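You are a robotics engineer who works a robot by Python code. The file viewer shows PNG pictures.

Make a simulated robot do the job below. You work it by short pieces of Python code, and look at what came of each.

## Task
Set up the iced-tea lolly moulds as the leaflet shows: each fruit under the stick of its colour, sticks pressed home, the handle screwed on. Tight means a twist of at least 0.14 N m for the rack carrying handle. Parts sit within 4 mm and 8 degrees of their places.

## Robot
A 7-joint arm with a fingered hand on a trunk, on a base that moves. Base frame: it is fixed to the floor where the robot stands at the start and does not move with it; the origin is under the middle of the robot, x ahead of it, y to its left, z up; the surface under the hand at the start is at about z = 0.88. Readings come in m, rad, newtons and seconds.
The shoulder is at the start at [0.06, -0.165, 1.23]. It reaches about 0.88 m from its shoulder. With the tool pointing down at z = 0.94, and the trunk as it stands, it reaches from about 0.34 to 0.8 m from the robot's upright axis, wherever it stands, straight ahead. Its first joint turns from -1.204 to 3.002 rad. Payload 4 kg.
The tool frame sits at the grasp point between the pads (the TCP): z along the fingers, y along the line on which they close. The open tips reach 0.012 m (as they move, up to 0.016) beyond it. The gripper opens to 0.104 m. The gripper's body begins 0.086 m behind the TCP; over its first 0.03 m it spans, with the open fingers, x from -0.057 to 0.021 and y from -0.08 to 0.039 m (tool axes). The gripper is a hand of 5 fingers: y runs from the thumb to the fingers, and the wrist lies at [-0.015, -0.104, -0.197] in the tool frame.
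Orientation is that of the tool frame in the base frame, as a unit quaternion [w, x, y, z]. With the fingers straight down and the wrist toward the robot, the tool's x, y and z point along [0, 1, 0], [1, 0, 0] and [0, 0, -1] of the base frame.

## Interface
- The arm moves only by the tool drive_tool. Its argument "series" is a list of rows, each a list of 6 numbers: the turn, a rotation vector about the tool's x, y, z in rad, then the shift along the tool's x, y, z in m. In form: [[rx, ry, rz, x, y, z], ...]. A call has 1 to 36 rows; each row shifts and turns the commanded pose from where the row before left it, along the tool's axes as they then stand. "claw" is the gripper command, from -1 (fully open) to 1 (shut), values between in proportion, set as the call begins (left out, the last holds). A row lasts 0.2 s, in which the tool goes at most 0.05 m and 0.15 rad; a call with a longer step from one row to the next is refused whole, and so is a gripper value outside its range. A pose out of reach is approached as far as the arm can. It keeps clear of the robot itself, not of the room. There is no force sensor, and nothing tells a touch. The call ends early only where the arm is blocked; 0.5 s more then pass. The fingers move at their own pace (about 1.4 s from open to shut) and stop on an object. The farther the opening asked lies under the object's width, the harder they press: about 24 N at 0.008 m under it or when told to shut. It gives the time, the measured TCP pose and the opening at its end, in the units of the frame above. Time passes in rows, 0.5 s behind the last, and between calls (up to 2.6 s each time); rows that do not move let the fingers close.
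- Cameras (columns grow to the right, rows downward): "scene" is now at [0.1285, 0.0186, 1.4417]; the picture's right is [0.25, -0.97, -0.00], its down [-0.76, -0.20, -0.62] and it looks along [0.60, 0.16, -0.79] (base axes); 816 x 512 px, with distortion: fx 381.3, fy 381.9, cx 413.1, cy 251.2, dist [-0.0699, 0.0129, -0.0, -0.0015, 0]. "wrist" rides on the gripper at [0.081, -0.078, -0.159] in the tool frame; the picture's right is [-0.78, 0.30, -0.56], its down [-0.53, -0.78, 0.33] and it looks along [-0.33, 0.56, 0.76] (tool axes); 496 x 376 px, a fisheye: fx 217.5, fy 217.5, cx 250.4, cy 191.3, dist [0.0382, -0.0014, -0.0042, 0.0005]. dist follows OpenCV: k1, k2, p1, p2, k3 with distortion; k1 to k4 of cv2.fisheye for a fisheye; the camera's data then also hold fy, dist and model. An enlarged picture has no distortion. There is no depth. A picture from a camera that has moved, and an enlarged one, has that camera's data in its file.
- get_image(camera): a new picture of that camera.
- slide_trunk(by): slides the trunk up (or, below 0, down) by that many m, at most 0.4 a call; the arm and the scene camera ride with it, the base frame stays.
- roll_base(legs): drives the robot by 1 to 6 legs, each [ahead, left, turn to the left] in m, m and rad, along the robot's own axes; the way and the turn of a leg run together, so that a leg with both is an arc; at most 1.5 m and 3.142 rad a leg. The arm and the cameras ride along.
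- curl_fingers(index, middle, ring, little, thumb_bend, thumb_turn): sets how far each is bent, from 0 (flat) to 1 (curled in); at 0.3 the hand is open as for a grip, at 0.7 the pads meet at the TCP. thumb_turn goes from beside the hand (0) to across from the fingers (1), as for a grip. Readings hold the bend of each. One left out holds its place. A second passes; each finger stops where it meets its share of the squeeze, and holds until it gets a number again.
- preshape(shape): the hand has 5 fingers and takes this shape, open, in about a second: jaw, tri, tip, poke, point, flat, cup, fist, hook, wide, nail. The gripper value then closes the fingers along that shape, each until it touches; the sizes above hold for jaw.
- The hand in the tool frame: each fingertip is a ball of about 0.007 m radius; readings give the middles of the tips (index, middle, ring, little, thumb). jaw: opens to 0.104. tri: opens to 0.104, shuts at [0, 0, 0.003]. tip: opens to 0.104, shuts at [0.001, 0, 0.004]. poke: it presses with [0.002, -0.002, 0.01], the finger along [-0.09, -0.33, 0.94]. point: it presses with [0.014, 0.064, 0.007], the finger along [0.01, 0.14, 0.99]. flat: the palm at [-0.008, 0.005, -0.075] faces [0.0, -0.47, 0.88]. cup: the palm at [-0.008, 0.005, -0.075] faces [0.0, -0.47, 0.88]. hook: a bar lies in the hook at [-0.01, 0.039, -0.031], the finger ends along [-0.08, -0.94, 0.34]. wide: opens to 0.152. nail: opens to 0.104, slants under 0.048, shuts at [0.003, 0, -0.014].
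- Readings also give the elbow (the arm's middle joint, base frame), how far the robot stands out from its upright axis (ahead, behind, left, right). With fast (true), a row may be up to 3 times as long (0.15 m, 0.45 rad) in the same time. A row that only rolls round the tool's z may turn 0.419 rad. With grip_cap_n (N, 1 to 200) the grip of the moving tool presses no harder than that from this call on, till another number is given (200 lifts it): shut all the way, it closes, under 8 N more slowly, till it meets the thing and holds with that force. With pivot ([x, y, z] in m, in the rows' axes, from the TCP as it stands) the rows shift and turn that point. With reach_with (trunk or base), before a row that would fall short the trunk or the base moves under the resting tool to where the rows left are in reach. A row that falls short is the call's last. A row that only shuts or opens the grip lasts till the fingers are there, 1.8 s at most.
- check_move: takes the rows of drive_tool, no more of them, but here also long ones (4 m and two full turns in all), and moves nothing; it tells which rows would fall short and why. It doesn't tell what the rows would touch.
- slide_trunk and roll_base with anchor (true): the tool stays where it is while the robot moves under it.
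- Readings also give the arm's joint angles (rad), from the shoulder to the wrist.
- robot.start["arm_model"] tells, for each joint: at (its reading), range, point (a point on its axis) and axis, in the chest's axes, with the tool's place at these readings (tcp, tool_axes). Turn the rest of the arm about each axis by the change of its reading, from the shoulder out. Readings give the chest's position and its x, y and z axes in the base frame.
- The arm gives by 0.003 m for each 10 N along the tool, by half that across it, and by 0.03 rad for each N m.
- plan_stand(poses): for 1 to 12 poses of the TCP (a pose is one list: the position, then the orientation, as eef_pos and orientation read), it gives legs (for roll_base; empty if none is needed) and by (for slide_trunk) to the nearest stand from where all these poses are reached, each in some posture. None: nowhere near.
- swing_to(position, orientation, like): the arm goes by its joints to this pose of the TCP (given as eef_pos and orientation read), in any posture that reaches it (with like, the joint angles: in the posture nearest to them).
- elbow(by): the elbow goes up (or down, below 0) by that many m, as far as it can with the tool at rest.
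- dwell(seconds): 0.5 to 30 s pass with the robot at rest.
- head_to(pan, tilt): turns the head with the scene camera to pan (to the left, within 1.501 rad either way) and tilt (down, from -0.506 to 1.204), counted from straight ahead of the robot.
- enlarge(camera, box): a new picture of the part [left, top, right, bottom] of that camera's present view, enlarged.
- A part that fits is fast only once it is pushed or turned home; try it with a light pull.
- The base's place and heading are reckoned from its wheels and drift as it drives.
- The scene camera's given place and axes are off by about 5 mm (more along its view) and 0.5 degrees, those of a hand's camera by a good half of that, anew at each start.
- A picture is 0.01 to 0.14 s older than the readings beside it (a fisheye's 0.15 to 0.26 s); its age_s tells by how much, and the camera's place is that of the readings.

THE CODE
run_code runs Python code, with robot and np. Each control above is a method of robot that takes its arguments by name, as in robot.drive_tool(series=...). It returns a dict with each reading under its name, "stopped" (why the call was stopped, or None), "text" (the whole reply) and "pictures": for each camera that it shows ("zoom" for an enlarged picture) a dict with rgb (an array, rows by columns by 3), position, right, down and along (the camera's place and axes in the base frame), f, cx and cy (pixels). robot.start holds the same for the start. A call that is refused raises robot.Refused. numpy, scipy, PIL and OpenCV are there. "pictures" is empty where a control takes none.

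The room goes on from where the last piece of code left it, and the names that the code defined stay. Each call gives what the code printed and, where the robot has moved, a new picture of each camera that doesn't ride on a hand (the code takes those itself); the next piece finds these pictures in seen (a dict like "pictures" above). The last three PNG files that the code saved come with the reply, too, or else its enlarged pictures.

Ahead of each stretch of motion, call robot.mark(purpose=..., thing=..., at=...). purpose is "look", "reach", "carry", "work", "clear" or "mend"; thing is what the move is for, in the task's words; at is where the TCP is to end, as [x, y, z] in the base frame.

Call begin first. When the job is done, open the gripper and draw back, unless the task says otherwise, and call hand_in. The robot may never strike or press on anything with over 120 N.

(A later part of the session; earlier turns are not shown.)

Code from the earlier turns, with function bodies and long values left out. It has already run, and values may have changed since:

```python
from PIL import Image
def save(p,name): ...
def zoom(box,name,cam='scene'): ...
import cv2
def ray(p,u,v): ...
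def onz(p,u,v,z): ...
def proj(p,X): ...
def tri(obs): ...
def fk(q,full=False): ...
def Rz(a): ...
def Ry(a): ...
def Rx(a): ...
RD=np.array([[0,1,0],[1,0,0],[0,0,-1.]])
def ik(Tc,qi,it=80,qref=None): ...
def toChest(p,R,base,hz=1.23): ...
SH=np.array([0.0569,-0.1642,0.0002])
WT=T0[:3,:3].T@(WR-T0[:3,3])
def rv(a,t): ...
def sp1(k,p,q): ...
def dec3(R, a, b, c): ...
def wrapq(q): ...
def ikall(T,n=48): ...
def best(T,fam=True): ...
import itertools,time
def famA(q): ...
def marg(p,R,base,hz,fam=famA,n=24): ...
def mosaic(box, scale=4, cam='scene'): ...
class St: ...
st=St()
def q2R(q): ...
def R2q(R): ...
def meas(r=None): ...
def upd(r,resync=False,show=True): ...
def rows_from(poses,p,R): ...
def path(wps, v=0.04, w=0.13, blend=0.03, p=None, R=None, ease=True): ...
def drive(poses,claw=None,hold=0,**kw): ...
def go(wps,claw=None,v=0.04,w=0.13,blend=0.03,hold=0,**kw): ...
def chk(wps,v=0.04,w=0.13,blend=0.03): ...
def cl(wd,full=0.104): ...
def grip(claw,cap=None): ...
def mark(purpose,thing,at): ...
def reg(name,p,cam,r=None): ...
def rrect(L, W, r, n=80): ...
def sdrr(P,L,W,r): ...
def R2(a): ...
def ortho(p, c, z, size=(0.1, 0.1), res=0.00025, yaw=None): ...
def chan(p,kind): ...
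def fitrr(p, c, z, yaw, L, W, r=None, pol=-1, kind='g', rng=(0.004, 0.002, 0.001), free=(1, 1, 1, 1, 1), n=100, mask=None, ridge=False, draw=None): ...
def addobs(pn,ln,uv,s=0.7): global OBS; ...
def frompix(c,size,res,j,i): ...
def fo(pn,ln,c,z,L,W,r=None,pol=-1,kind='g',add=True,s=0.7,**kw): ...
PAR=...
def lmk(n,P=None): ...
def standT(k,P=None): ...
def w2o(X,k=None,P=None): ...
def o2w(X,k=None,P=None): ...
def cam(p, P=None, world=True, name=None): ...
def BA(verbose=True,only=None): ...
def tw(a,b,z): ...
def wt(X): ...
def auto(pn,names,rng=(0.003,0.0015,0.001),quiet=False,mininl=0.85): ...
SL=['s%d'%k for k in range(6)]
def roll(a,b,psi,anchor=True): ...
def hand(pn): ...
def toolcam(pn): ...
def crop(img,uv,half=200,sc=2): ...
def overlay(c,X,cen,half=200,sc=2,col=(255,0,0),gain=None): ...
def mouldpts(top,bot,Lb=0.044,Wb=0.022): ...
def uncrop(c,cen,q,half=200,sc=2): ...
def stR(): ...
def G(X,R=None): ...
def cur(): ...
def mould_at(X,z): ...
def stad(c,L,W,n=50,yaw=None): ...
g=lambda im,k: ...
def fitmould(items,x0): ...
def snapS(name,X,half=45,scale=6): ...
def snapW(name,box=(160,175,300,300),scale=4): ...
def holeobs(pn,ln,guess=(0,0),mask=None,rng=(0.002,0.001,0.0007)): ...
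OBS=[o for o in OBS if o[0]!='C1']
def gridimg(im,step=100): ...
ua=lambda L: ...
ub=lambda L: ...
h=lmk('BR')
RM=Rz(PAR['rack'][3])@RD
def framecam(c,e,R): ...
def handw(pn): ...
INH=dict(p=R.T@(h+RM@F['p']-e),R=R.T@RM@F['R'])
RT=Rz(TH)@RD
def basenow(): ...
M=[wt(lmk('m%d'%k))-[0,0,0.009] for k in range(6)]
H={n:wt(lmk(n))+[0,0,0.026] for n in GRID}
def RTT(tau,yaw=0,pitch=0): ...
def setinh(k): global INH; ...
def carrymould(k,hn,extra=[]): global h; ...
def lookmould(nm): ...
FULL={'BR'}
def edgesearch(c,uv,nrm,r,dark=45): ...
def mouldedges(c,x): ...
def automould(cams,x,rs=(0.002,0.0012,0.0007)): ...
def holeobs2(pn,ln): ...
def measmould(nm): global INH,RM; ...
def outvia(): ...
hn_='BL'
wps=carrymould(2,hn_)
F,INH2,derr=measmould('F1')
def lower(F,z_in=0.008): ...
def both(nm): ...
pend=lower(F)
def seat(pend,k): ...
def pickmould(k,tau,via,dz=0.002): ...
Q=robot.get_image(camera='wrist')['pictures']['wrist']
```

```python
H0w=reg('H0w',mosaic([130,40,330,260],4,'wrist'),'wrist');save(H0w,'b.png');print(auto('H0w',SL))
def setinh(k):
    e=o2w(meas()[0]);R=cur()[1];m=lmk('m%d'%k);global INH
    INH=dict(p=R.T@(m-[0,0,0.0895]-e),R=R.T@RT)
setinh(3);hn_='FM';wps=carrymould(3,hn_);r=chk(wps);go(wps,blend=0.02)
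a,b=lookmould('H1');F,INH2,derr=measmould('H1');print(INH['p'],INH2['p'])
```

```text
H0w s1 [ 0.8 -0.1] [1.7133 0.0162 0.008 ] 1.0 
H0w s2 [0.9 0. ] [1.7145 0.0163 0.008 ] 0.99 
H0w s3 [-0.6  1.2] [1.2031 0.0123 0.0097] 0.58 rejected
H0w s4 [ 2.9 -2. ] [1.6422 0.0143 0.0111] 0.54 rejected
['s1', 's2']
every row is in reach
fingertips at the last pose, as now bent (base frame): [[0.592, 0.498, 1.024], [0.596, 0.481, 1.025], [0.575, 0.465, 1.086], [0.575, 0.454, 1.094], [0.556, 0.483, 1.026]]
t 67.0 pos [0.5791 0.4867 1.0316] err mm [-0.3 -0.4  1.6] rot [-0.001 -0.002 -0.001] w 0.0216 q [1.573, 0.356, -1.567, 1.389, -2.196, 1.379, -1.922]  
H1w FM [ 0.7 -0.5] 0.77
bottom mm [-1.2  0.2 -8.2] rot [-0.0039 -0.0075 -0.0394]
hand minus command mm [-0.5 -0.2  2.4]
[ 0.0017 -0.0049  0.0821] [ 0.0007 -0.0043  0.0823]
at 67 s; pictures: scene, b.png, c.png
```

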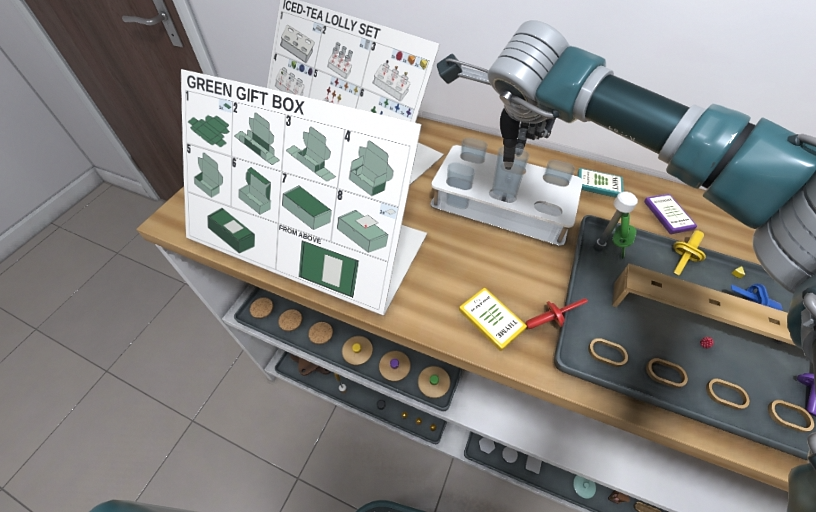

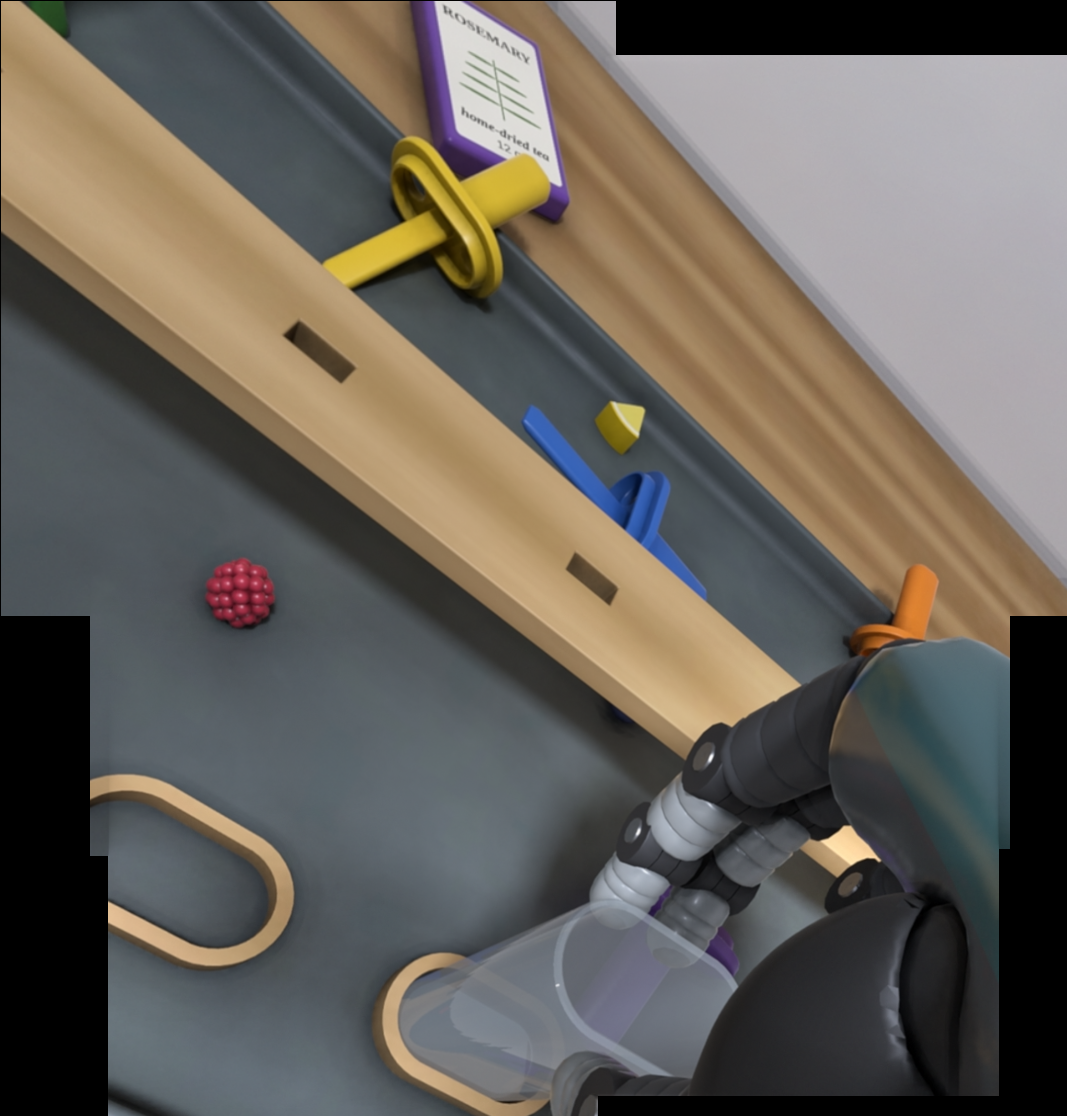

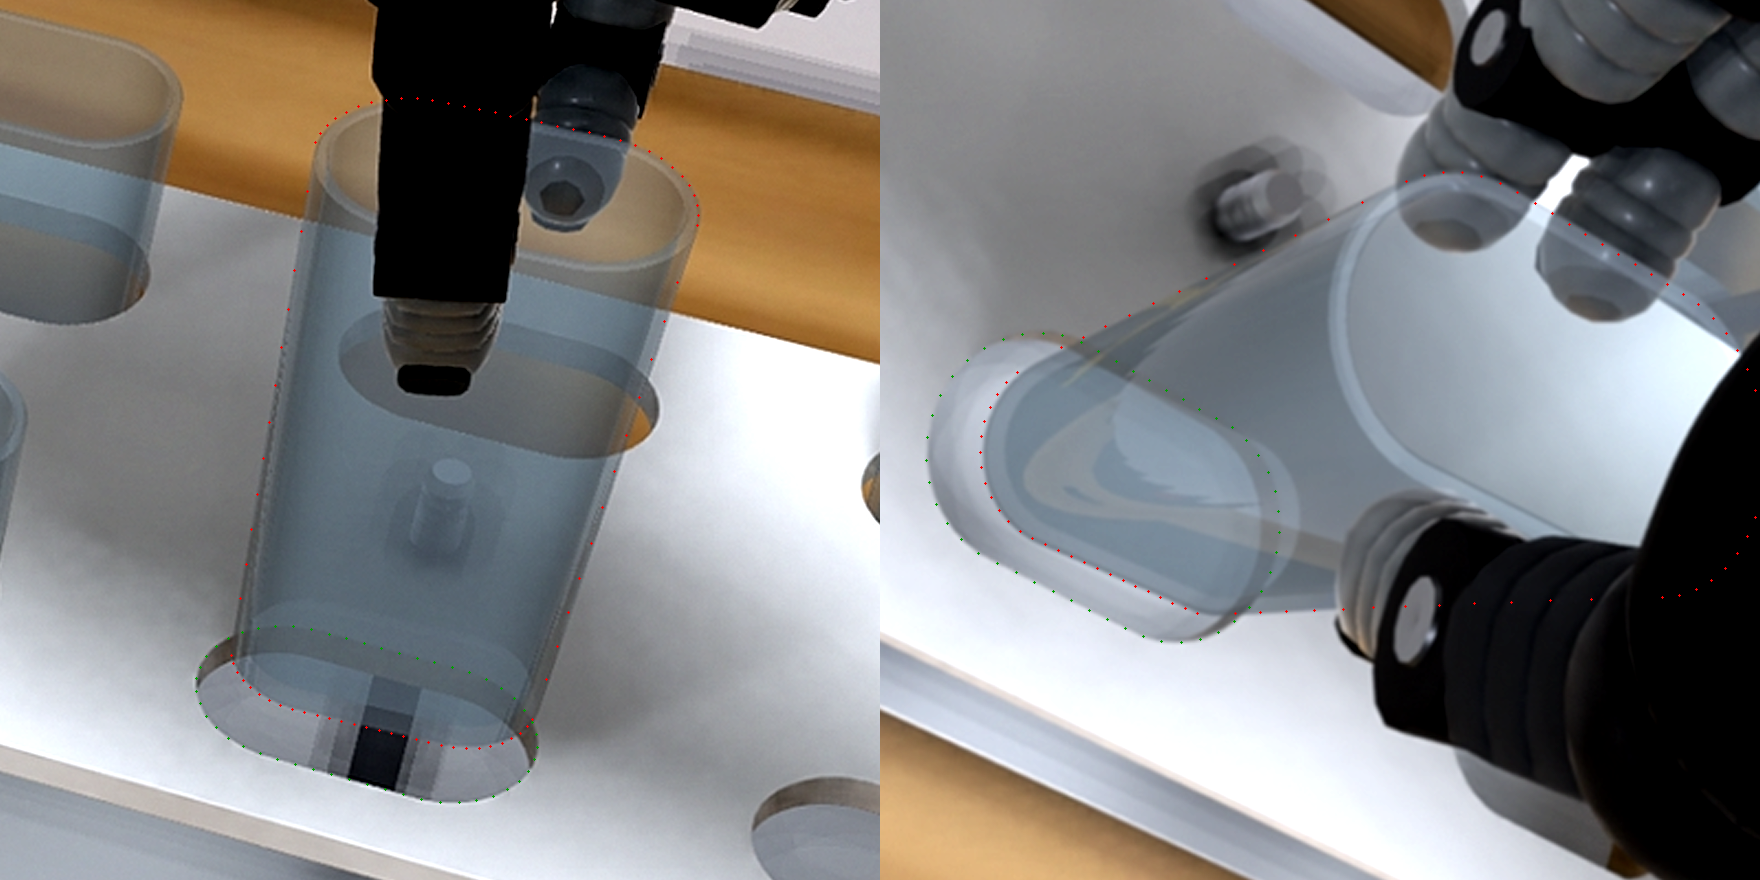

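```python
def insert(F):
    Rs=stR();dR=Rs@RM@F['R'].T@RM.T@Rs.T
    foot=w2o(h+RM@F['p']);hgt=-F['p'][2]
    p0=w2o(h+[0,0,hgt])+dR@(st.p-foot);R0=dR@st.R
    a=path([(p0-[0,0,max(hgt-0.004,0)],R0),(p0-[0,0,hgt+0.006],R0)],v=0.0045,w=0.04,blend=0.0005,ease=False)
    b=path([(p0-[0,0,hgt+h[2]-0.888],R0)],v=0.012,p=a[-1][0],R=R0)
    drive(a+b)
insert(F);both('H2')
```

```text
t 69.4 pos [0.58   0.4889 0.9697] err mm [0.4 1.4 1.8] rot [-0.004 -0.006  0.002] w 0.0209 q [1.482, 0.333, -1.62, 1.347, -2.276, 1.311, -1.84]
at 69 s; pictures: scene, a.png
```

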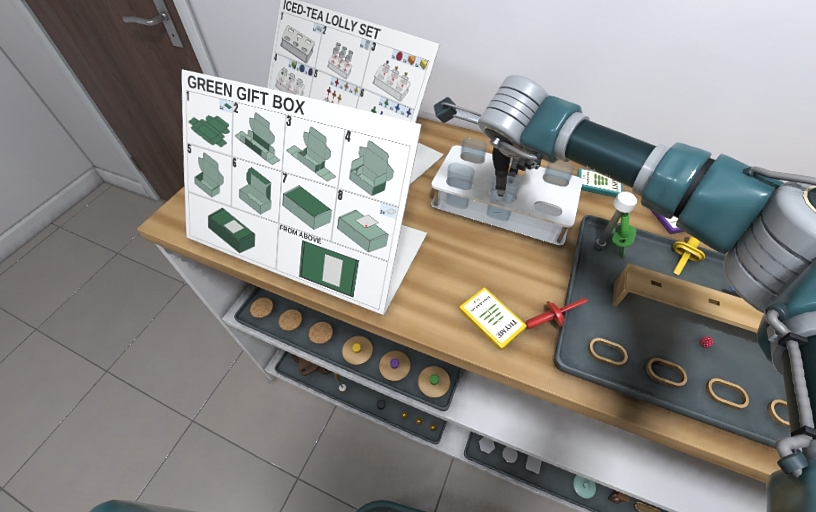

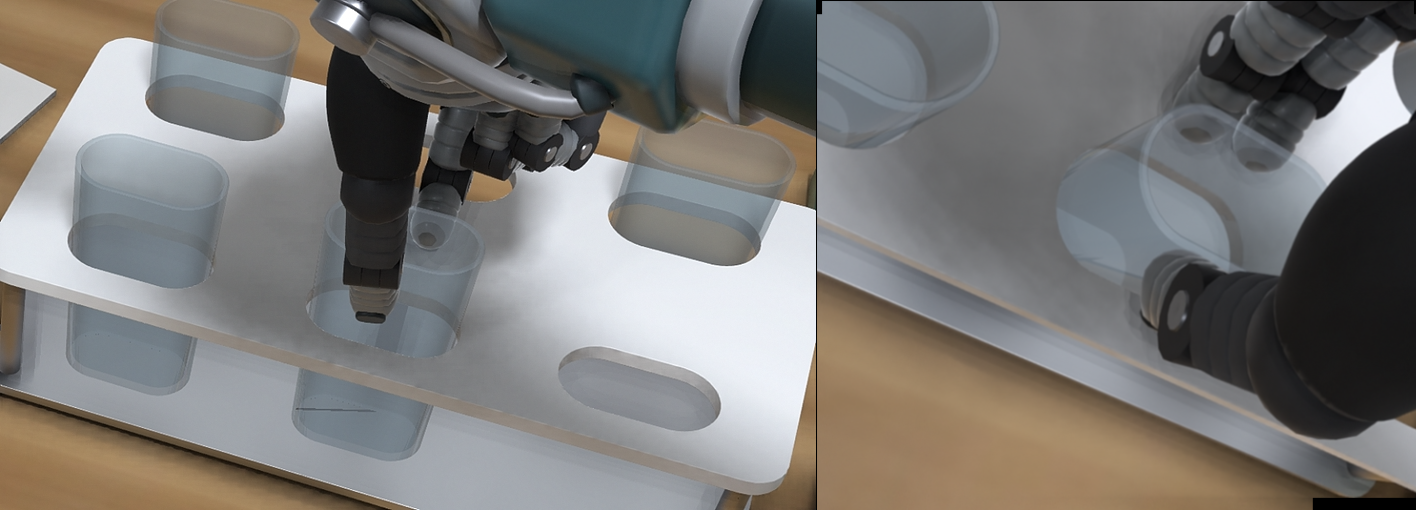

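```python
def release(k):
    mark('clear','mould %d'%(k+1),st.p+[0,0,0.055]);grip(cl(0.052));FULL.add(hn_)
release(3)
e,R=cur();pickmould(4,-0.28,[G(e+[0,0,0.055],R),G(tw(0.53,0.28,1.045),R),G(tw(0.45,0.0,1.04),RTT(-0.28))])
I0w=reg('I0w',mosaic([130,40,330,260],4,'wrist'),'wrist');save(I0w,'b.png');print(auto('I0w',SL))
hn_='BM';wps=carrymould(4,hn_);r=chk(wps);assert 'every row' in r['text'];go(wps,blend=0.02)
a,b=lookmould('I1');F,INH2,derr=measmould('I1');print(INH['p'],INH2['p'])
```

```text
t 71.1 pos [0.581  0.4881 0.9667] err mm [ 1.4  0.6 -1.2] rot [-0.004 -0.004  0.002] w 0.0515 q [1.48, 0.333, -1.621, 1.349, -2.278, 1.311, -1.836]  
bend [0.5, 0.5, 0.96, 0.97, 0.5, 1.0] tips [[0.0085, 0.0331, 0.004], [-0.0082, 0.0335, 0.0039], [-0.0253, -0.0072, -0.0566], [-0.0367, -0.0076, -0.0631], [0.0003, -0.0341, 0.0034]]
every row is in reach
fingertips at the last pose, as now bent (base frame): [[0.474, -0.109, 0.963], [0.476, -0.126, 0.968], [0.436, -0.13, 1.03], [0.436, -0.14, 1.04], [0.408, -0.126, 0.967]]
t 76.0 pos [ 0.4424 -0.1201  0.97  ] err mm [0.9 1.6 0.2] rot [-0.     0.003  0.003] w 0.0544 q [1.41, 1.899, -1.655, 1.936, -2.098, 0.77, -2.8]  
t 77.7 pos [ 0.4427 -0.1202  0.9701] err mm [1.2 1.5 0.3] rot [-0.     0.003  0.003] w 0.0212 q [1.41, 1.897, -1.655, 1.934, -2.098, 0.771, -2.8]  
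bend [0.62, 0.62, 0.96, 0.97, 0.6, 1.0] tips [[0.0086, 0.0167, 0.0043], [-0.0092, 0.0185, 0.0047], [-0.025, -0.0075, -0.0569], [-0.0356, -0.0084, -0.0636], [-0.0009, -0.0221, 0.0031]]
I0w s2 [ 1.  -0.1] [1.7137 0.0162 0.0079] 1.0 
I0w s3 [ 1.3 -0.1] [1.7153 0.0162 0.0079] 1.0 
I0w s4 [ 5.7 75.5] [1.491  0.1712 0.0031] 0.34 rejected
I0w s5 [-24.6 124.9] [1.7613 0.2775 0.0078] 0.48 rejected
['s2', 's3']
every row is in reach
fingertips at the last pose, as now bent (base frame): [[0.677, 0.507, 1.024], [0.681, 0.491, 1.029], [0.656, 0.489, 1.092], [0.656, 0.48, 1.101], [0.641, 0.493, 1.028]]
t 83.3 pos [0.6628 0.498  1.0291] err mm [ 1.   0.2 -2.5] rot [ 0.    -0.003  0.001] w 0.0205 q [1.539, 0.045, -1.51, 0.75, -2.3, 1.346, -2.318]  
I1w BM [ 0.3 -0.9] 0.81
bottom mm [-0.5  3.5 -2.2] rot [ 0.0089 -0.0152 -0.0059]
hand minus command mm [ 2.2  1.5 -2.2]
[ 0.0209 -0.0039  0.081 ] [ 0.0196 -0.0032  0.0829]
at 83 s; pictures: scene, b.png, c.png
```

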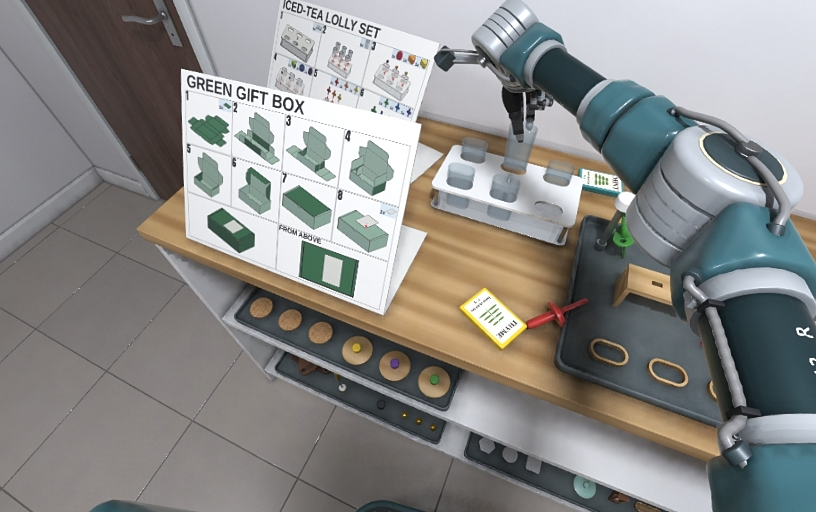

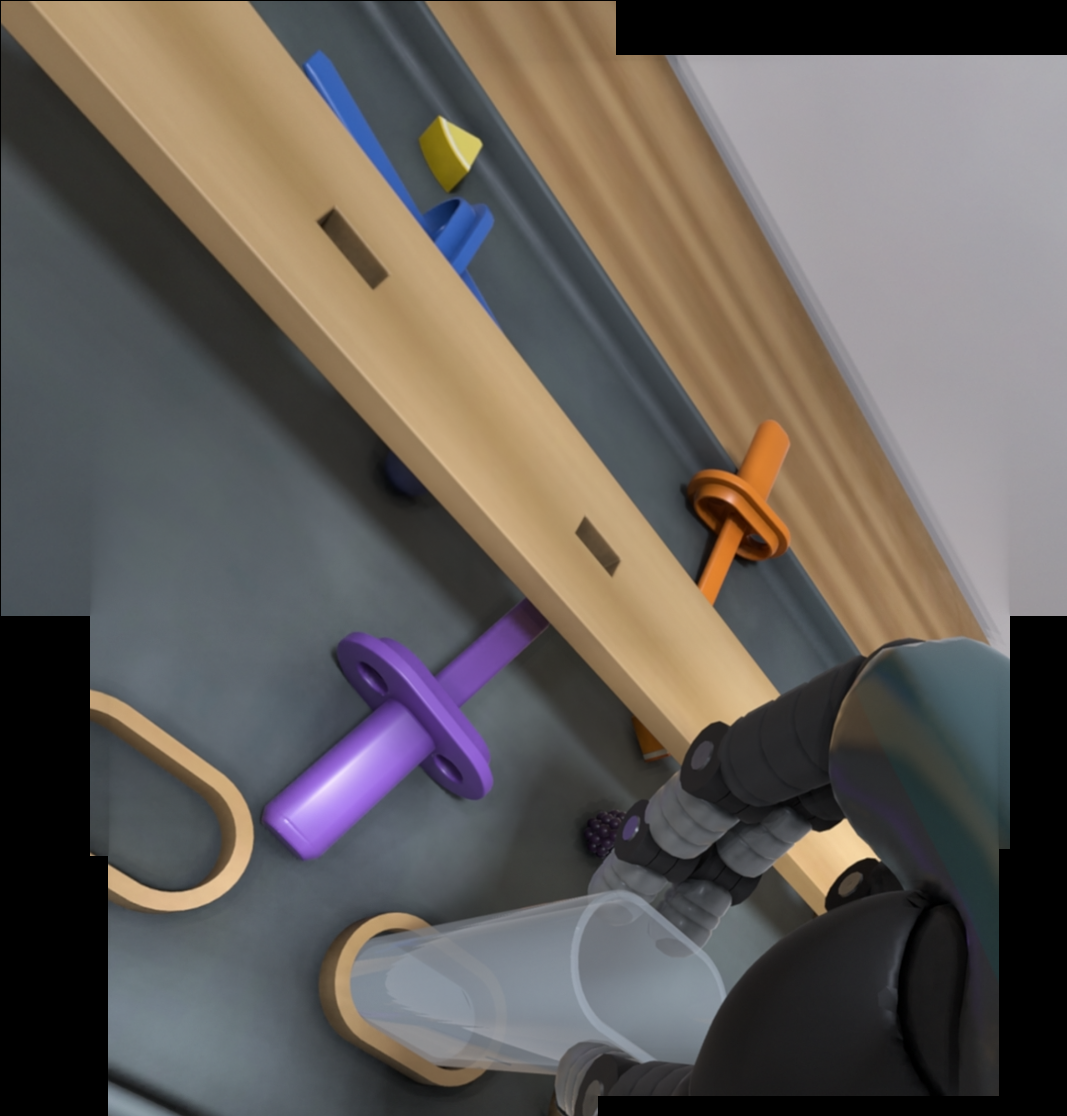

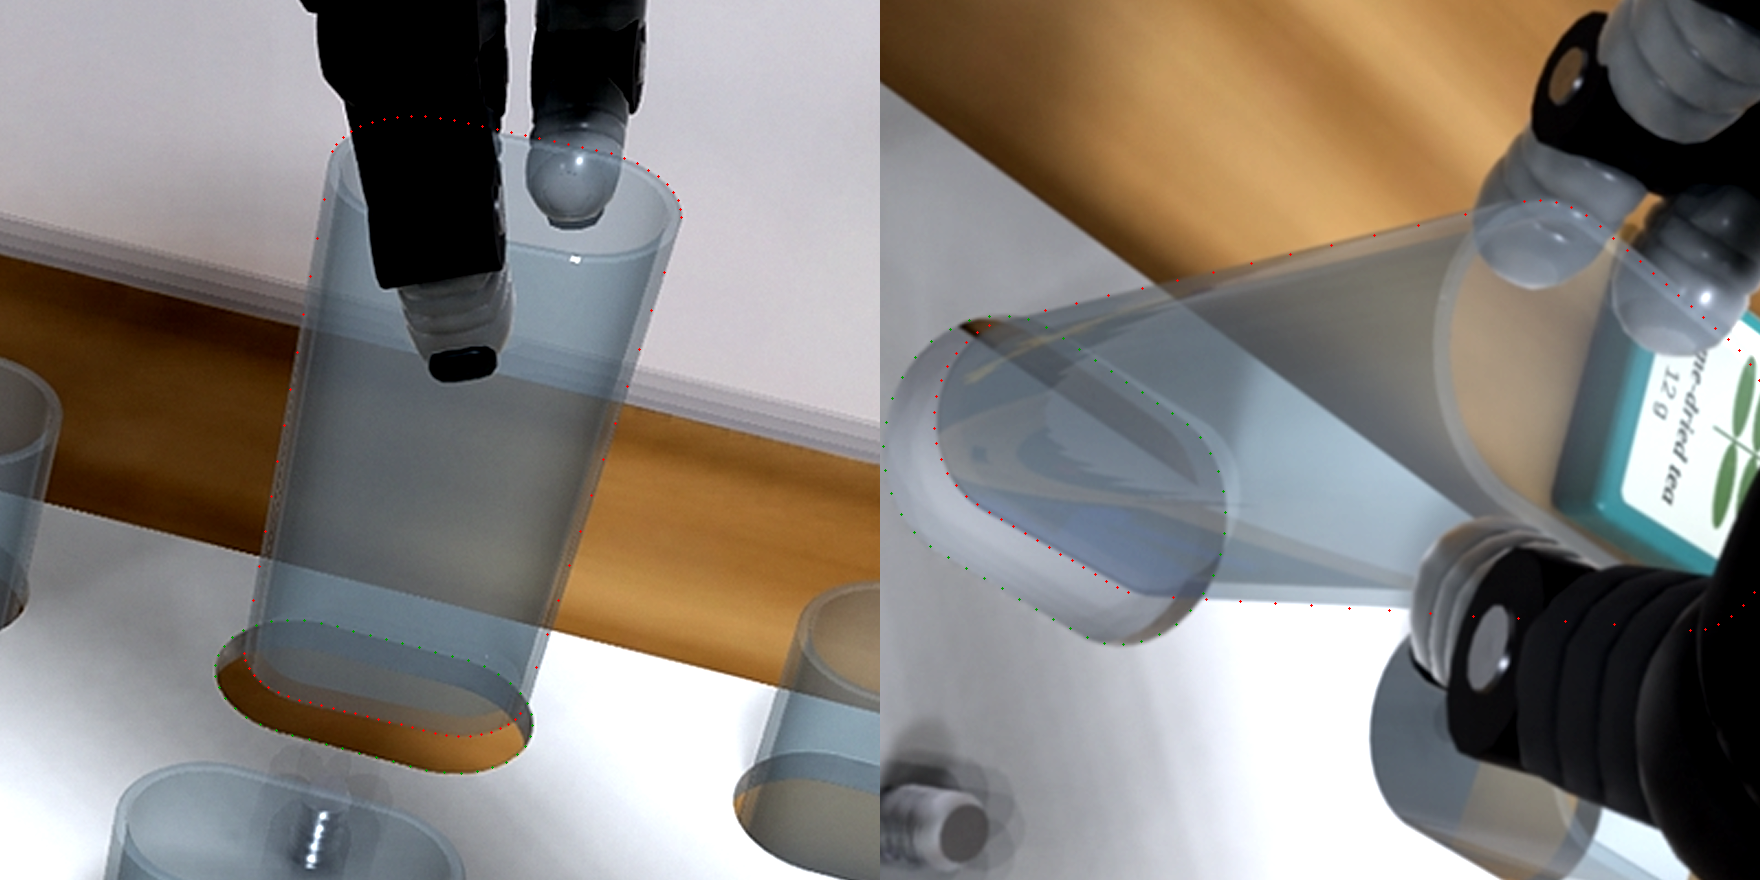

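```python
def trimpose(F):
    Rs=stR();dR=Rs@RM@F['R'].T@RM.T@Rs.T
    foot=w2o(h+RM@F['p']);hgt=-F['p'][2]
    return w2o(h+[0,0,hgt])+dR@(st.p-foot),dR@st.R,hgt
p0,R0,hgt=trimpose(F)
drive([(p0+[0,0,0.001],R0),(p0-[0,0,0.002],R0),(p0-[0,0,0.005],R0),(p0-[0,0,hgt+0.005],R0)])
pend=p0-[0,0,hgt+h[2]-0.888];both('I2')
```

```text
t 84.3 pos [0.658  0.4966 1.0213] err mm [ 0.3  0.2 -3.1] rot [-0.003  0.005 -0.002] w 0.0205 q [1.529, 0.07, -1.513, 0.803, -2.307, 1.354, -2.274]
at 84 s; pictures: scene, a.png
```

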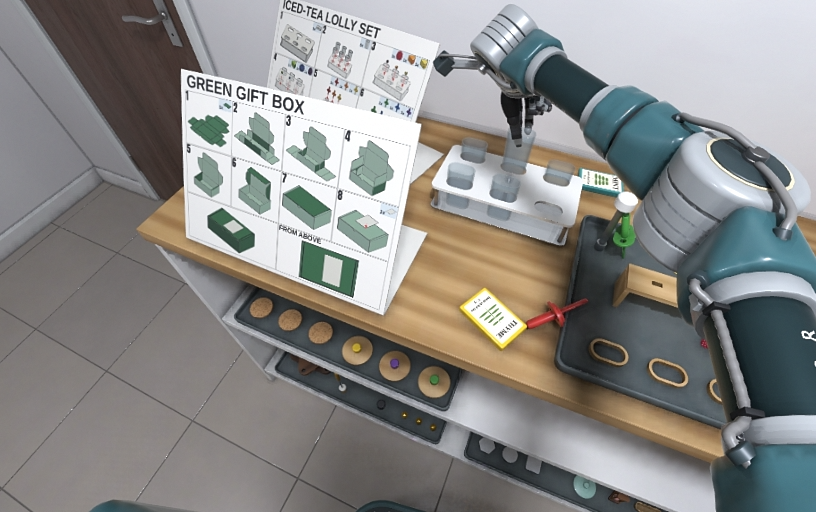

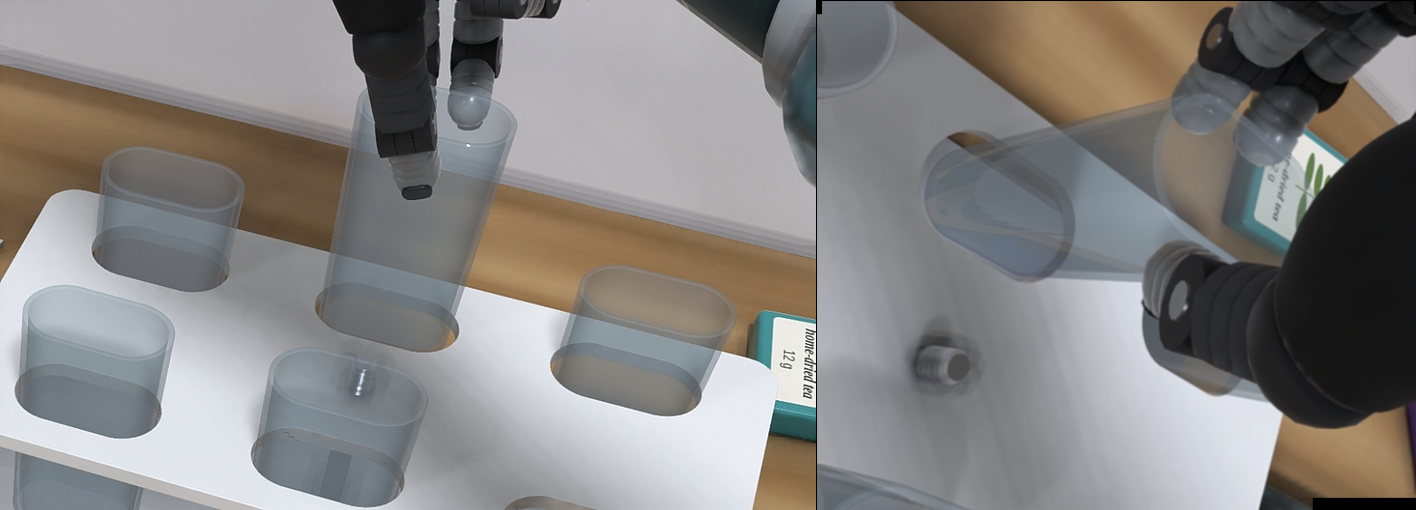

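```python
go([(pend+[0,0,0.001],None)],v=0.012);release(4)
a=snapS('I3',h);save(a,'a.png')
BA()
for n,obs in dict(rasp=[('H0w',241,592),('MS3',1080,746),('MW0',547,807)],lemon=[('H0w',620,424),('I0w',450,152),('MS3',1288,400),('A1',1329,609)],blackb=[('I0w',609,832),('MS0',1277*1.5,461*1.5)]).items():
    X,e=tri([(cam(o[0]),o[1],o[2]) for o in obs]);print(n,wt(X),np.round(e,4))
print('stand foot',wt(tri([(cam('MS3'),677,682),(cam('A1'),780,745)])[0]),'green tip',wt(tri([(cam('MS3'),762,453),(cam('A1'),815,549),(cam('MW1'),697,467),(cam('MW0'),368,476)])[0]))
print('slot0',wt(lmk('s0')),'front top edge',wt(onz(cam('MS3'),642,579,0.944)),'back top',wt(onz(cam('MS3'),675,470,0.944)))
print('under edge',wt(tri([(cam('MS3'),668,600),(cam('A1'),838,685)])[0]))
print('blue',wt(onz(cam('I0w'),410,470,0.893)),'orange corner',wt(onz(cam('I0w'),647,760,0.887)),wt(onz(cam('MS0'),1277*1.5,413*1.5,0.887)))
a,_=crop(I0w['rgb'],(410,470),60,6);b,_=crop(I0w['rgb'],(650,750),60,6);Image.fromarray(np.hstack([g(a,1.5),g(b,1.5)])).save('b.png')
```

```text
t 86.0 pos [0.6596 0.4974 0.9732] err mm [ 1.9  1.  -3.2] rot [-0.003  0.005 -0.002] w 0.0203 q [1.463, 0.061, -1.55, 0.775, -2.335, 1.283, -2.238]  
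t 87.6 pos [0.6588 0.4955 0.9743] err mm [ 1.1 -0.9 -2.1] rot [-0.003  0.005 -0.002] w 0.0517 q [1.463, 0.059, -1.55, 0.773, -2.335, 1.285, -2.239]  
bend [0.5, 0.5, 0.95, 0.96, 0.5, 1.0] tips [[0.0088, 0.0327, 0.0036], [-0.0094, 0.0333, 0.0039], [-0.0249, -0.0066, -0.0565], [-0.0357, -0.0074, -0.0614], [-0.0004, -0.0342, 0.0027]]
ms [ 0.0013  0.0048  0.0062  0.0009  0.0011 -0.0026] +- [0.9 1.2 1.  1.7 1.  1. ]
mw [ 0.0026 -0.0016  0.0047  0.0003 -0.     -0.0011] +- [0.6 0.6 1.  1.8 1.8 1.1]
rack [0.6124 0.5006 0.9427 0.1418 0.085  0.084 ] +- [1.  0.7 0.7 1.6 0.1 0.2]
slots [0.5128 0.2074 0.9444 0.1433 0.088 ] +- [1.  0.7 0.8 1.2 0.1]
moulds [0.3925 0.2346 0.9763] +- [0.9 0.6 0.9]
st1 [ 0.0014 -0.0095 -0.0105] +- [0.5 0.4 1.1]
{'A1': 0.2, 'A1w': 0.2, 'B1': 0.2, 'B1w': 0.3, 'B3': 0.2, 'B3w': 0.0, 'C2': 0.1, 'C2b': 0.1, 'C2w': 0.1, 'C3w': 0.2, 'C4': 0.1, 'C4w': 0.1, 'D1': 0.1, 'E1': 0.2, 'E1w': 0.4, 'F1': 0.0, 'F1w': 0.4, 'G1b': 0.1, 'G1c': 0.3, 'H0w': 0.1, 'H1': 0.1, 'H1w': 0.4, 'I0w': 0.1, 'I1w': 0.4, 'MS0': 0.2, 'MS1': 0.1, 'MS3': 0.2, 'MW0': 0.7, 'MW1': 0.2, 'tips': 2.5} cost 13.3
rasp [0.4974 0.0293 0.8933] [0.0002 0.0001 0.0002]
lemon [ 0.6693 -0.0356  0.8941] [0.0003 0.0002 0.0009 0.0004]
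blackb [ 0.5067 -0.2121  0.8922] [0.0005 0.0005]
stand foot [0.5117 0.174  0.8876] green tip [0.625  0.1676 0.8859]
slot0 [0.5368 0.1333 0.9444] front top edge [0.5123 0.1775 0.944 ] back top [0.5614 0.178  0.944 ]
under edge [0.5138 0.1709 0.9323]
blue [ 0.5535 -0.0895  0.893 ] orange corner [ 0.5485 -0.2198  0.887 ] [ 0.5481 -0.2188  0.887 ]
at 88 s; pictures: scene, a.png, b.png
```

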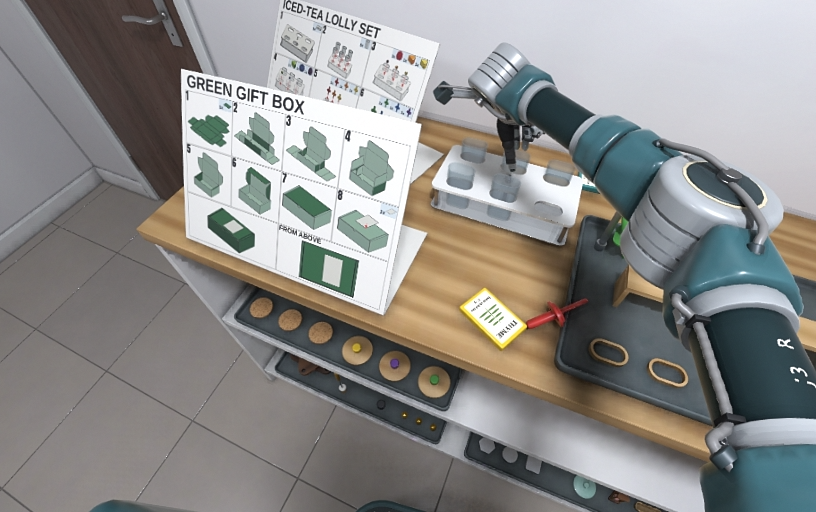

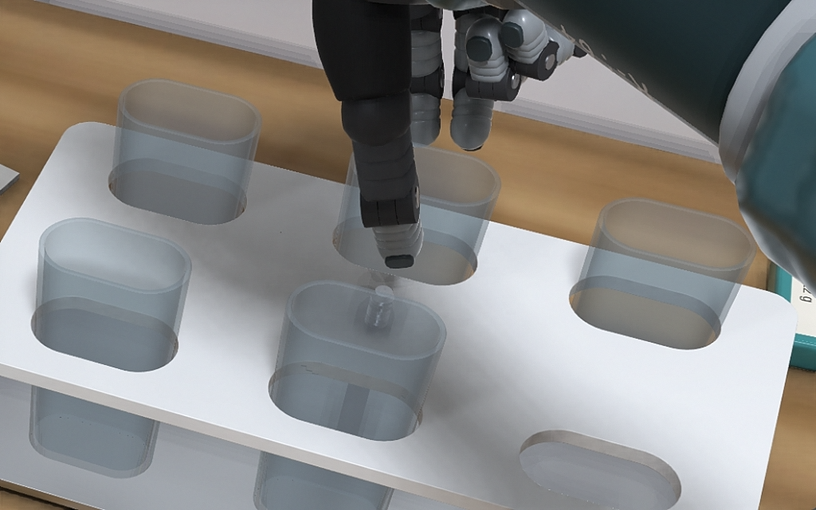

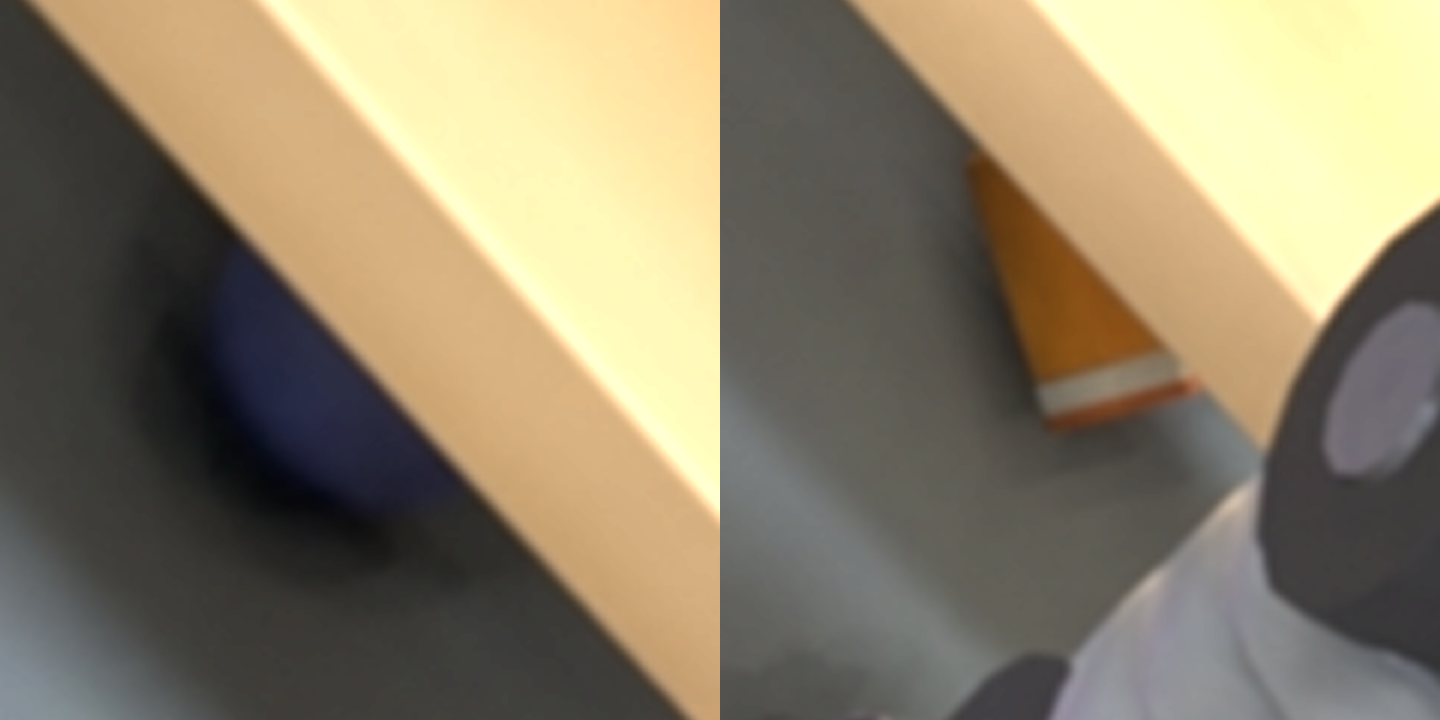

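```python
def sols(p,R,base,hz,n=24):
    T=toChest(p,R,base,hz); W=T[:3,3]+T[:3,:3]@WT
    if np.linalg.norm(W-SH)>0.65: return []
    return [x for x in ikall(T,n) if x[0][2]<0.3 and x[0][0]>0.1]
def famkey(q): return ('A' if q[5]>0 else 'B')+('-' if q[4]<0 else '+')
def report(p,R,base,hz):
    d={}
    for q,m,e in sols(p,R,base,hz):
        k=famkey(q)
        if k not in d or m>d[k][1]: d[k]=(q,m,e)
    return d
Rb=Ry(0.55)@Rz(np.pi/2)@RD;print(Rb@WT)
for nm,p in [('blue',(0.556,-0.09,0.895)),('orange',(0.558,-0.217,0.895))]:
  for base in [(0.05,0.15,0.3),(0.05,0.05,0.5),(0.05,-0.1,0.5),(0.05,-0.25,0.5),(0.05,-0.4,0.7),(0.05,-0.55,0.9)]:
    print(nm,base,{k:(v[0].round(2).tolist(),round(v[1],2)) for k,v in report(p,Rb,base,1.2).items()})
```

```text
[ 0.1158 -0.1044  0.1603]
blue (0.05, 0.15, 0.3) {'A-': ([1.5, 1.19, -1.95, 1.15, -0.65, 1.54, 1.81], np.float64(0.47)), 'B+': ([1.5, 1.19, -1.95, 1.15, 2.49, -1.54, -1.33], np.float64(0.37))}
blue (0.05, 0.05, 0.5) {'A-': ([0.95, 1.39, -1.27, 1.41, -0.8, 1.42, 2.06], np.float64(0.59)), 'B+': ([0.95, 1.39, -1.27, 1.41, 2.34, -1.42, -1.08], np.float64(0.52))}
blue (0.05, -0.1, 0.5) {'A-': ([1.37, 1.14, -1.74, 1.48, -0.74, 1.16, 2.26], np.float64(0.74)), 'B+': ([0.97, 1.12, -1.17, 1.48, 2.17, -1.29, -0.75], np.float64(0.69))}
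blue (0.05, -0.25, 0.5) {'A-': ([1.42, 0.8, -1.77, 1.34, -0.72, 1.02, 2.42], np.float64(0.58)), 'B+': ([0.98, 0.74, -1.05, 1.34, 1.93, -1.3, -0.51], np.float64(0.71))}
blue (0.05, -0.4, 0.7) {'A-': ([1.56, 0.65, -2.04, 1.15, -0.43, 0.88, 2.38], np.float64(0.53)), 'B+': ([1.04, 0.64, -1.05, 1.15, 1.88, -1.21, -0.43], np.float64(0.8))}
blue (0.05, -0.55, 0.9) {'A+': ([1.6, 0.39, -2.45, 0.7, 0.15, 0.96, 2.23], np.float64(0.11)), 'A-': ([1.44, 0.49, -1.89, 0.7, -0.46, 0.99, 2.44], np.float64(0.56)), 'B+': ([1.25, 0.49, -1.31, 0.7, 2.11, -1.12, -0.54], np.float64(0.67))}
orange (0.05, 0.15, 0.3) {'A-': ([1.43, 1.15, -2.01, 0.7, -0.62, 1.81, 1.49], np.float64(0.19)), 'B+': ([1.43, 1.15, -2.01, 0.7, 2.52, -1.81, -1.66], np.float64(0.19))}
orange (0.05, 0.05, 0.5) {'A-': ([1.11, 1.49, -1.54, 1.15, -0.71, 1.61, 1.75], np.float64(0.4)), 'B+': ([1.11, 1.49, -1.54, 1.15, 2.43, -1.61, -1.39], np.float64(0.4))}
orange (0.05, -0.1, 0.5) {'A-': ([1.07, 1.36, -1.4, 1.42, -0.78, 1.38, 2.09], np.float64(0.63)), 'B+': ([1.07, 1.36, -1.4, 1.42, 2.36, -1.38, -1.05], np.float64(0.51))}
orange (0.05, -0.25, 0.5) {'A-': ([1.39, 1.09, -1.75, 1.46, -0.73, 1.13, 2.29], np.float64(0.72)), 'B+': ([1.02, 1.08, -1.23, 1.46, 2.17, -1.27, -0.73], np.float64(0.69))}
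orange (0.05, -0.4, 0.7) {'A-': ([1.39, 1.03, -1.75, 1.44, -0.73, 0.97, 2.45], np.float64(0.55)), 'B+': ([0.81, 0.94, -0.85, 1.44, 1.92, -1.26, -0.47], np.float64(0.75))}
orange (0.05, -0.55, 0.9) {'A-': ([1.58, 0.89, -2.07, 1.24, -0.44, 0.83, 2.4], np.float64(0.5)), 'B+': ([0.91, 0.84, -0.89, 1.24, 1.87, -1.18, -0.39], np.float64(0.82))}
at 88 s; pictures: none, as the robot has not moved
```

```python
for a,b in [((30,372),(225,320)),((118,413),(266,372)),((133,420),(272,380))]:
    X,e=tri([(cam('S0r'),*a),(cam('S1r'),*b)]);print(wt(X),e)
print('edge',wt(onz(cam('S0r'),300,364,0.884)),wt(onz(cam('S0r'),600,398,0.884)))
print('lime',wt(onz(cam('MS0'),1446*1.5,304*1.5,0.893)))
def mA(p,R,base,hz=1.23,n=16):
    o=[x for x in sols(p,R,base,hz,n) if x[0][5]>0.15 and x[0][4]<0.3]
    if not o: return -1,None
    b=max(o,key=lambda x:x[1]);return round(float(b[1]),2),b[0]
def Rtilt(yaw,tilt,dirn): # tool leaning so that the wrist goes toward dirn
    return rv([-np.sin(dirn),np.cos(dirn),0],tilt)@Rz(yaw)@RD
res=[]
for a,b,ps in itertools.product((0.0,0.025,0.05),(0.05,0.1,0.15,0.2),(0.1,0.3,0.5,0.7)):
    base=(a,b,ps)
    v=[mA((0.558,-0.217,0.895),Rb,base)[0]]
    if v[0]<0.15: continue
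    v+=[mA((0.556,-0.09,0.895),Rb,base)[0]]
    m6=[(min(min(mA(M[5]+[0,0,dz],Rx(t)@Rz(y)@RD,base)[0] for dz in (0,0.08)),mA(H['FR'],Rx(t if y==0 else -t)@RD,base)[0]),t,y) for t in (-0.3,0,0.3) for y in (0,np.pi)]
    v+=[max(m6)[0],mA((0.72,0.495,1.0),Rtilt(0.5,0.5,-2.4),base)[0],mA((0.497,0.029,0.895),RD,base)[0]]
    res.append((min(v),base,v,max(m6)))
res.sort(key=lambda r:-r[0])
for r in res[:12]: print(r)
```

```text
[0.3403 1.0294 0.5041] [0.0016459777498670752, 0.0016459777498670724]
[0.3396 1.0345 0.1167] [0.001488443838665535, 0.0014884438386656223]
[0.3432 1.0514 0.0052] [0.0012280131636449886, 0.0012280131636449223]
edge [0.3247 0.1918 0.884 ] [ 0.3229 -0.2503  0.884 ]
lime [ 0.6546 -0.3476  0.893 ]
(0.22, (0.0, 0.05, 0.5), [0.32, 0.49, 0.35, 0.4, 0.22], (0.35, 0, 3.141592653589793))
(0.2, (0.025, 0.1, 0.3), [0.24, 0.45, 0.21, 0.29, 0.2], (0.21, 0, 0))
(0.19, (0.0, 0.1, 0.5), [0.21, 0.51, 0.29, 0.3, 0.19], (0.29, -0.3, 3.141592653589793))
(0.18, (0.05, 0.05, 0.3), [0.46, 0.6, 0.18, 0.18, 0.18], (0.18, 0.3, 0))
(0.15, (0.025, 0.05, 0.5), [0.4, 0.56, 0.38, 0.37, 0.15], (0.38, 0, 3.141592653589793))
(0.14, (0.0, 0.05, 0.7), [0.31, 0.34, 0.31, 0.3, 0.14], (0.31, -0.3, 3.141592653589793))
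(0.13, (0.05, 0.1, 0.3), [0.33, 0.5, 0.16, 0.3, 0.13], (0.16, 0, 0))
(0.12, (0.0, 0.1, 0.7), [0.21, 0.51, 0.32, 0.19, 0.12], (0.32, 0.3, 3.141592653589793))
(0.12, (0.025, 0.1, 0.5), [0.26, 0.45, 0.33, 0.24, 0.12], (0.33, -0.3, 3.141592653589793))
(0.11, (0.05, 0.15, 0.3), [0.24, 0.43, 0.22, 0.19, 0.11], (0.22, 0.3, 3.141592653589793))
(0.08, (0.05, 0.05, 0.5), [0.47, 0.62, 0.37, 0.31, 0.08], (0.37, 0, 3.141592653589793))
(0.07, (0.05, 0.1, 0.1), [0.27, 0.46, 0.17, 0.07, 0.23], (0.17, 0, 0))
at 88 s; pictures: none, as the robot has not moved
```

```python
e,R=cur();mark('reach','mould 6',w2o(lmk('m5')))
go([G(e+[0,0,0.06],R),G(tw(0.58,0.3,1.06),RTT(-0.1)),G(tw(0.47,0.16,1.07),RTT(0,-0.15))],blend=0.025)
r=roll(0.025,0.09,0.3,anchor=False)
r=upd(robot.head_to(pan=-0.36,tilt=0.92),resync=True)
```

```text
t 90.5 pos [0.4442 0.2159 1.0686] err mm [ 0.7  0.3 -1.4] rot [-0.    -0.003  0.002] w 0.0517 q [1.41, 1.237, -1.264, 2.279, -2.14, 1.548, -1.857]  
t 92.5 pos [0.5393 0.0767 1.0689] err mm [0. 0. 0.] rot [0. 0. 0.] w 0.0517 q [1.412, 1.234, -1.264, 2.279, -2.138, 1.555, -1.854]  
base [0.007, 0.0927, 0.435] wanted [0.0114 0.0882] 0.4305370911069947 chest [0.015, 0.0894, 1.2333] [0.537, 0.24, 0.24, 0.557]
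t 93.9 pos [0.5392 0.077  1.069 ] err mm [0. 0. 0.] rot [0. 0. 0.] w 0.0517 q [1.41, 1.239, -1.264, 2.278, -2.138, 1.548, -1.859]
at 94 s; pictures: scene
```

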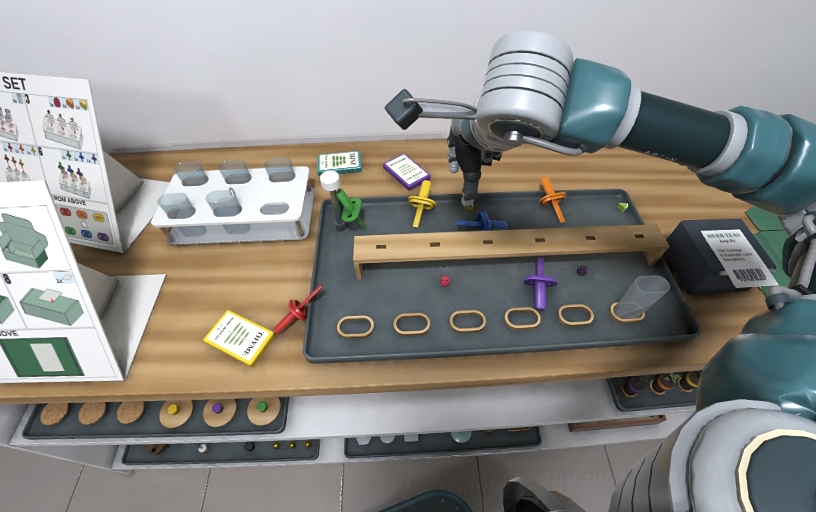

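```python
J1=reg('J1',mosaic([150,150,690,345],4),'scene')
J1w=reg('J1w',mosaic([90,90,330,330],4,'wrist'),'wrist')
def coarse(pn):
    # dark slot centres along the stand give the first stand offset
    c=cam(pn);X=(lmk('s0')+lmk('s5'))/2;im=ortho(c,X,X[2],(0.6,0.1),0.0005).astype(np.float32).mean(2)
    best=None
    box=cv2.blur(im,(32,16))-cv2.blur(im,(64,40))
    for dy in np.arange(-0.04,0.041,0.004):
        for di in range(-40,41):
            js=np.arange(-70,71)[:,None]+(600+(np.arange(6)-2.5)*176)[None];ii=np.clip(100+di+dy*(np.arange(6)-2.5)*176,0,199).astype(int)
            s=np.sort(box[ii[None].repeat(141,0),js.astype(int)],1)[:,:4].sum(1);k=s.argmin()
            if best is None or s[k]<best[0]: best=(s[k],di,k-70,dy)
    _,di,dj,dy=best
    for k in range(6):
        q=frompix(X,(0.6,0.1),0.0005,600+dj+(k-2.5)*176,100+di+dy*(k-2.5)*176);addobs(pn,'s%d'%k,proj(c,np.r_[q,X[2]])[0],3)
    BA(False,only=['st%d'%st.stand,'n_'+pn])
    global OBS
    OBS=[o for o in OBS if o[0]!=pn]
coarse('J1');print(PAR['st2'])
auto('J1',SL+['FR','m5']);BA(False,only=['st2','n_J1']);auto('J1w',SL+['FR']);BA()
save(J1,'a.png');save(J1w,'b.png')
```

```text
[ 0.002  -0.0105 -0.0165]
J1 s0 [0.4 0.4] [1.7134 0.0164 0.0082] 0.99 
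J1 s1 [0.5 0.4] [1.7142 0.0164 0.0082] 1.0 
J1 s2 [0.6 0.5] [1.7122 0.0163 0.0082] 0.99 
J1 s3 [0.6 0.5] [1.7098 0.0163 0.0081] 0.99 
J1 s4 [0.7 0.5] [1.7185 0.0162 0.0083] 0.99 
J1 s5 [0.9 0.5] [1.7186 0.0162 0.0082] 0.99 
J1 FR [0.3 0.4] [1.7167 0.052  0.0298] 1.0 
J1 m5 [0.8 0.4] [1.7152 0.052  0.0299] 0.95 
J1w s0 [ 0.7 -0.3] [1.7133 0.0162 0.0082] 1.0 
J1w s1 [ 0.7 -0.4] [1.7137 0.0162 0.0082] 1.0 
J1w s2 [-0.7 -0.5] [1.3612 0.0161 0.0093] 0.45 rejected
J1w s3 [-1.6  0. ] [1.9608 0.018  0.0076] 0.48 rejected
J1w s4 [ 0.8 -1.3] [1.7142 0.0161 0.0082] 0.99 
ms [ 0.0013  0.0046  0.0062  0.0008  0.001  -0.0026] +- [0.9 1.2 0.9 1.6 1.  0.9]
mw [ 0.0027 -0.0015  0.0049  0.0008 -0.0005 -0.0009] +- [0.6 0.6 0.9 1.6 1.7 1. ]
rack [0.6125 0.5007 0.9427 0.1418 0.085  0.084 ] +- [1.  0.7 0.7 1.6 0.1 0.2]
slots [0.5129 0.2075 0.9444 0.1433 0.0881] +- [0.9 0.6 0.8 1.2 0.1]
moulds [0.3926 0.2346 0.9763] +- [0.9 0.6 0.9]
st1 [ 0.0014 -0.0095 -0.0104] +- [0.5 0.4 1.1]
st2 [ 0.0028 -0.0102 -0.0159] +- [0.7 0.7 1.3]
{'A1': 0.2, 'A1w': 0.3, 'B1': 0.2, 'B1w': 0.3, 'B3': 0.2, 'B3w': 0.1, 'C2': 0.1, 'C2b': 0.1, 'C2w': 0.1, 'C3w': 0.2, 'C4': 0.1, 'C4w': 0.1, 'D1': 0.1, 'E1': 0.2, 'E1w': 0.5, 'F1': 0.0, 'F1w': 0.4, 'G1b': 0.1, 'G1c': 0.3, 'H0w': 0.1, 'H1': 0.1, 'H1w': 0.4, 'I0w': 0.1, 'I1w': 0.4, 'J1': 0.1, 'J1w': 0.2, 'MS0': 0.2, 'MS1': 0.1, 'MS3': 0.2, 'MW0': 0.8, 'MW1': 0.2, 'tips': 2.6} cost 14.0
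at 94 s; pictures: b.png
```

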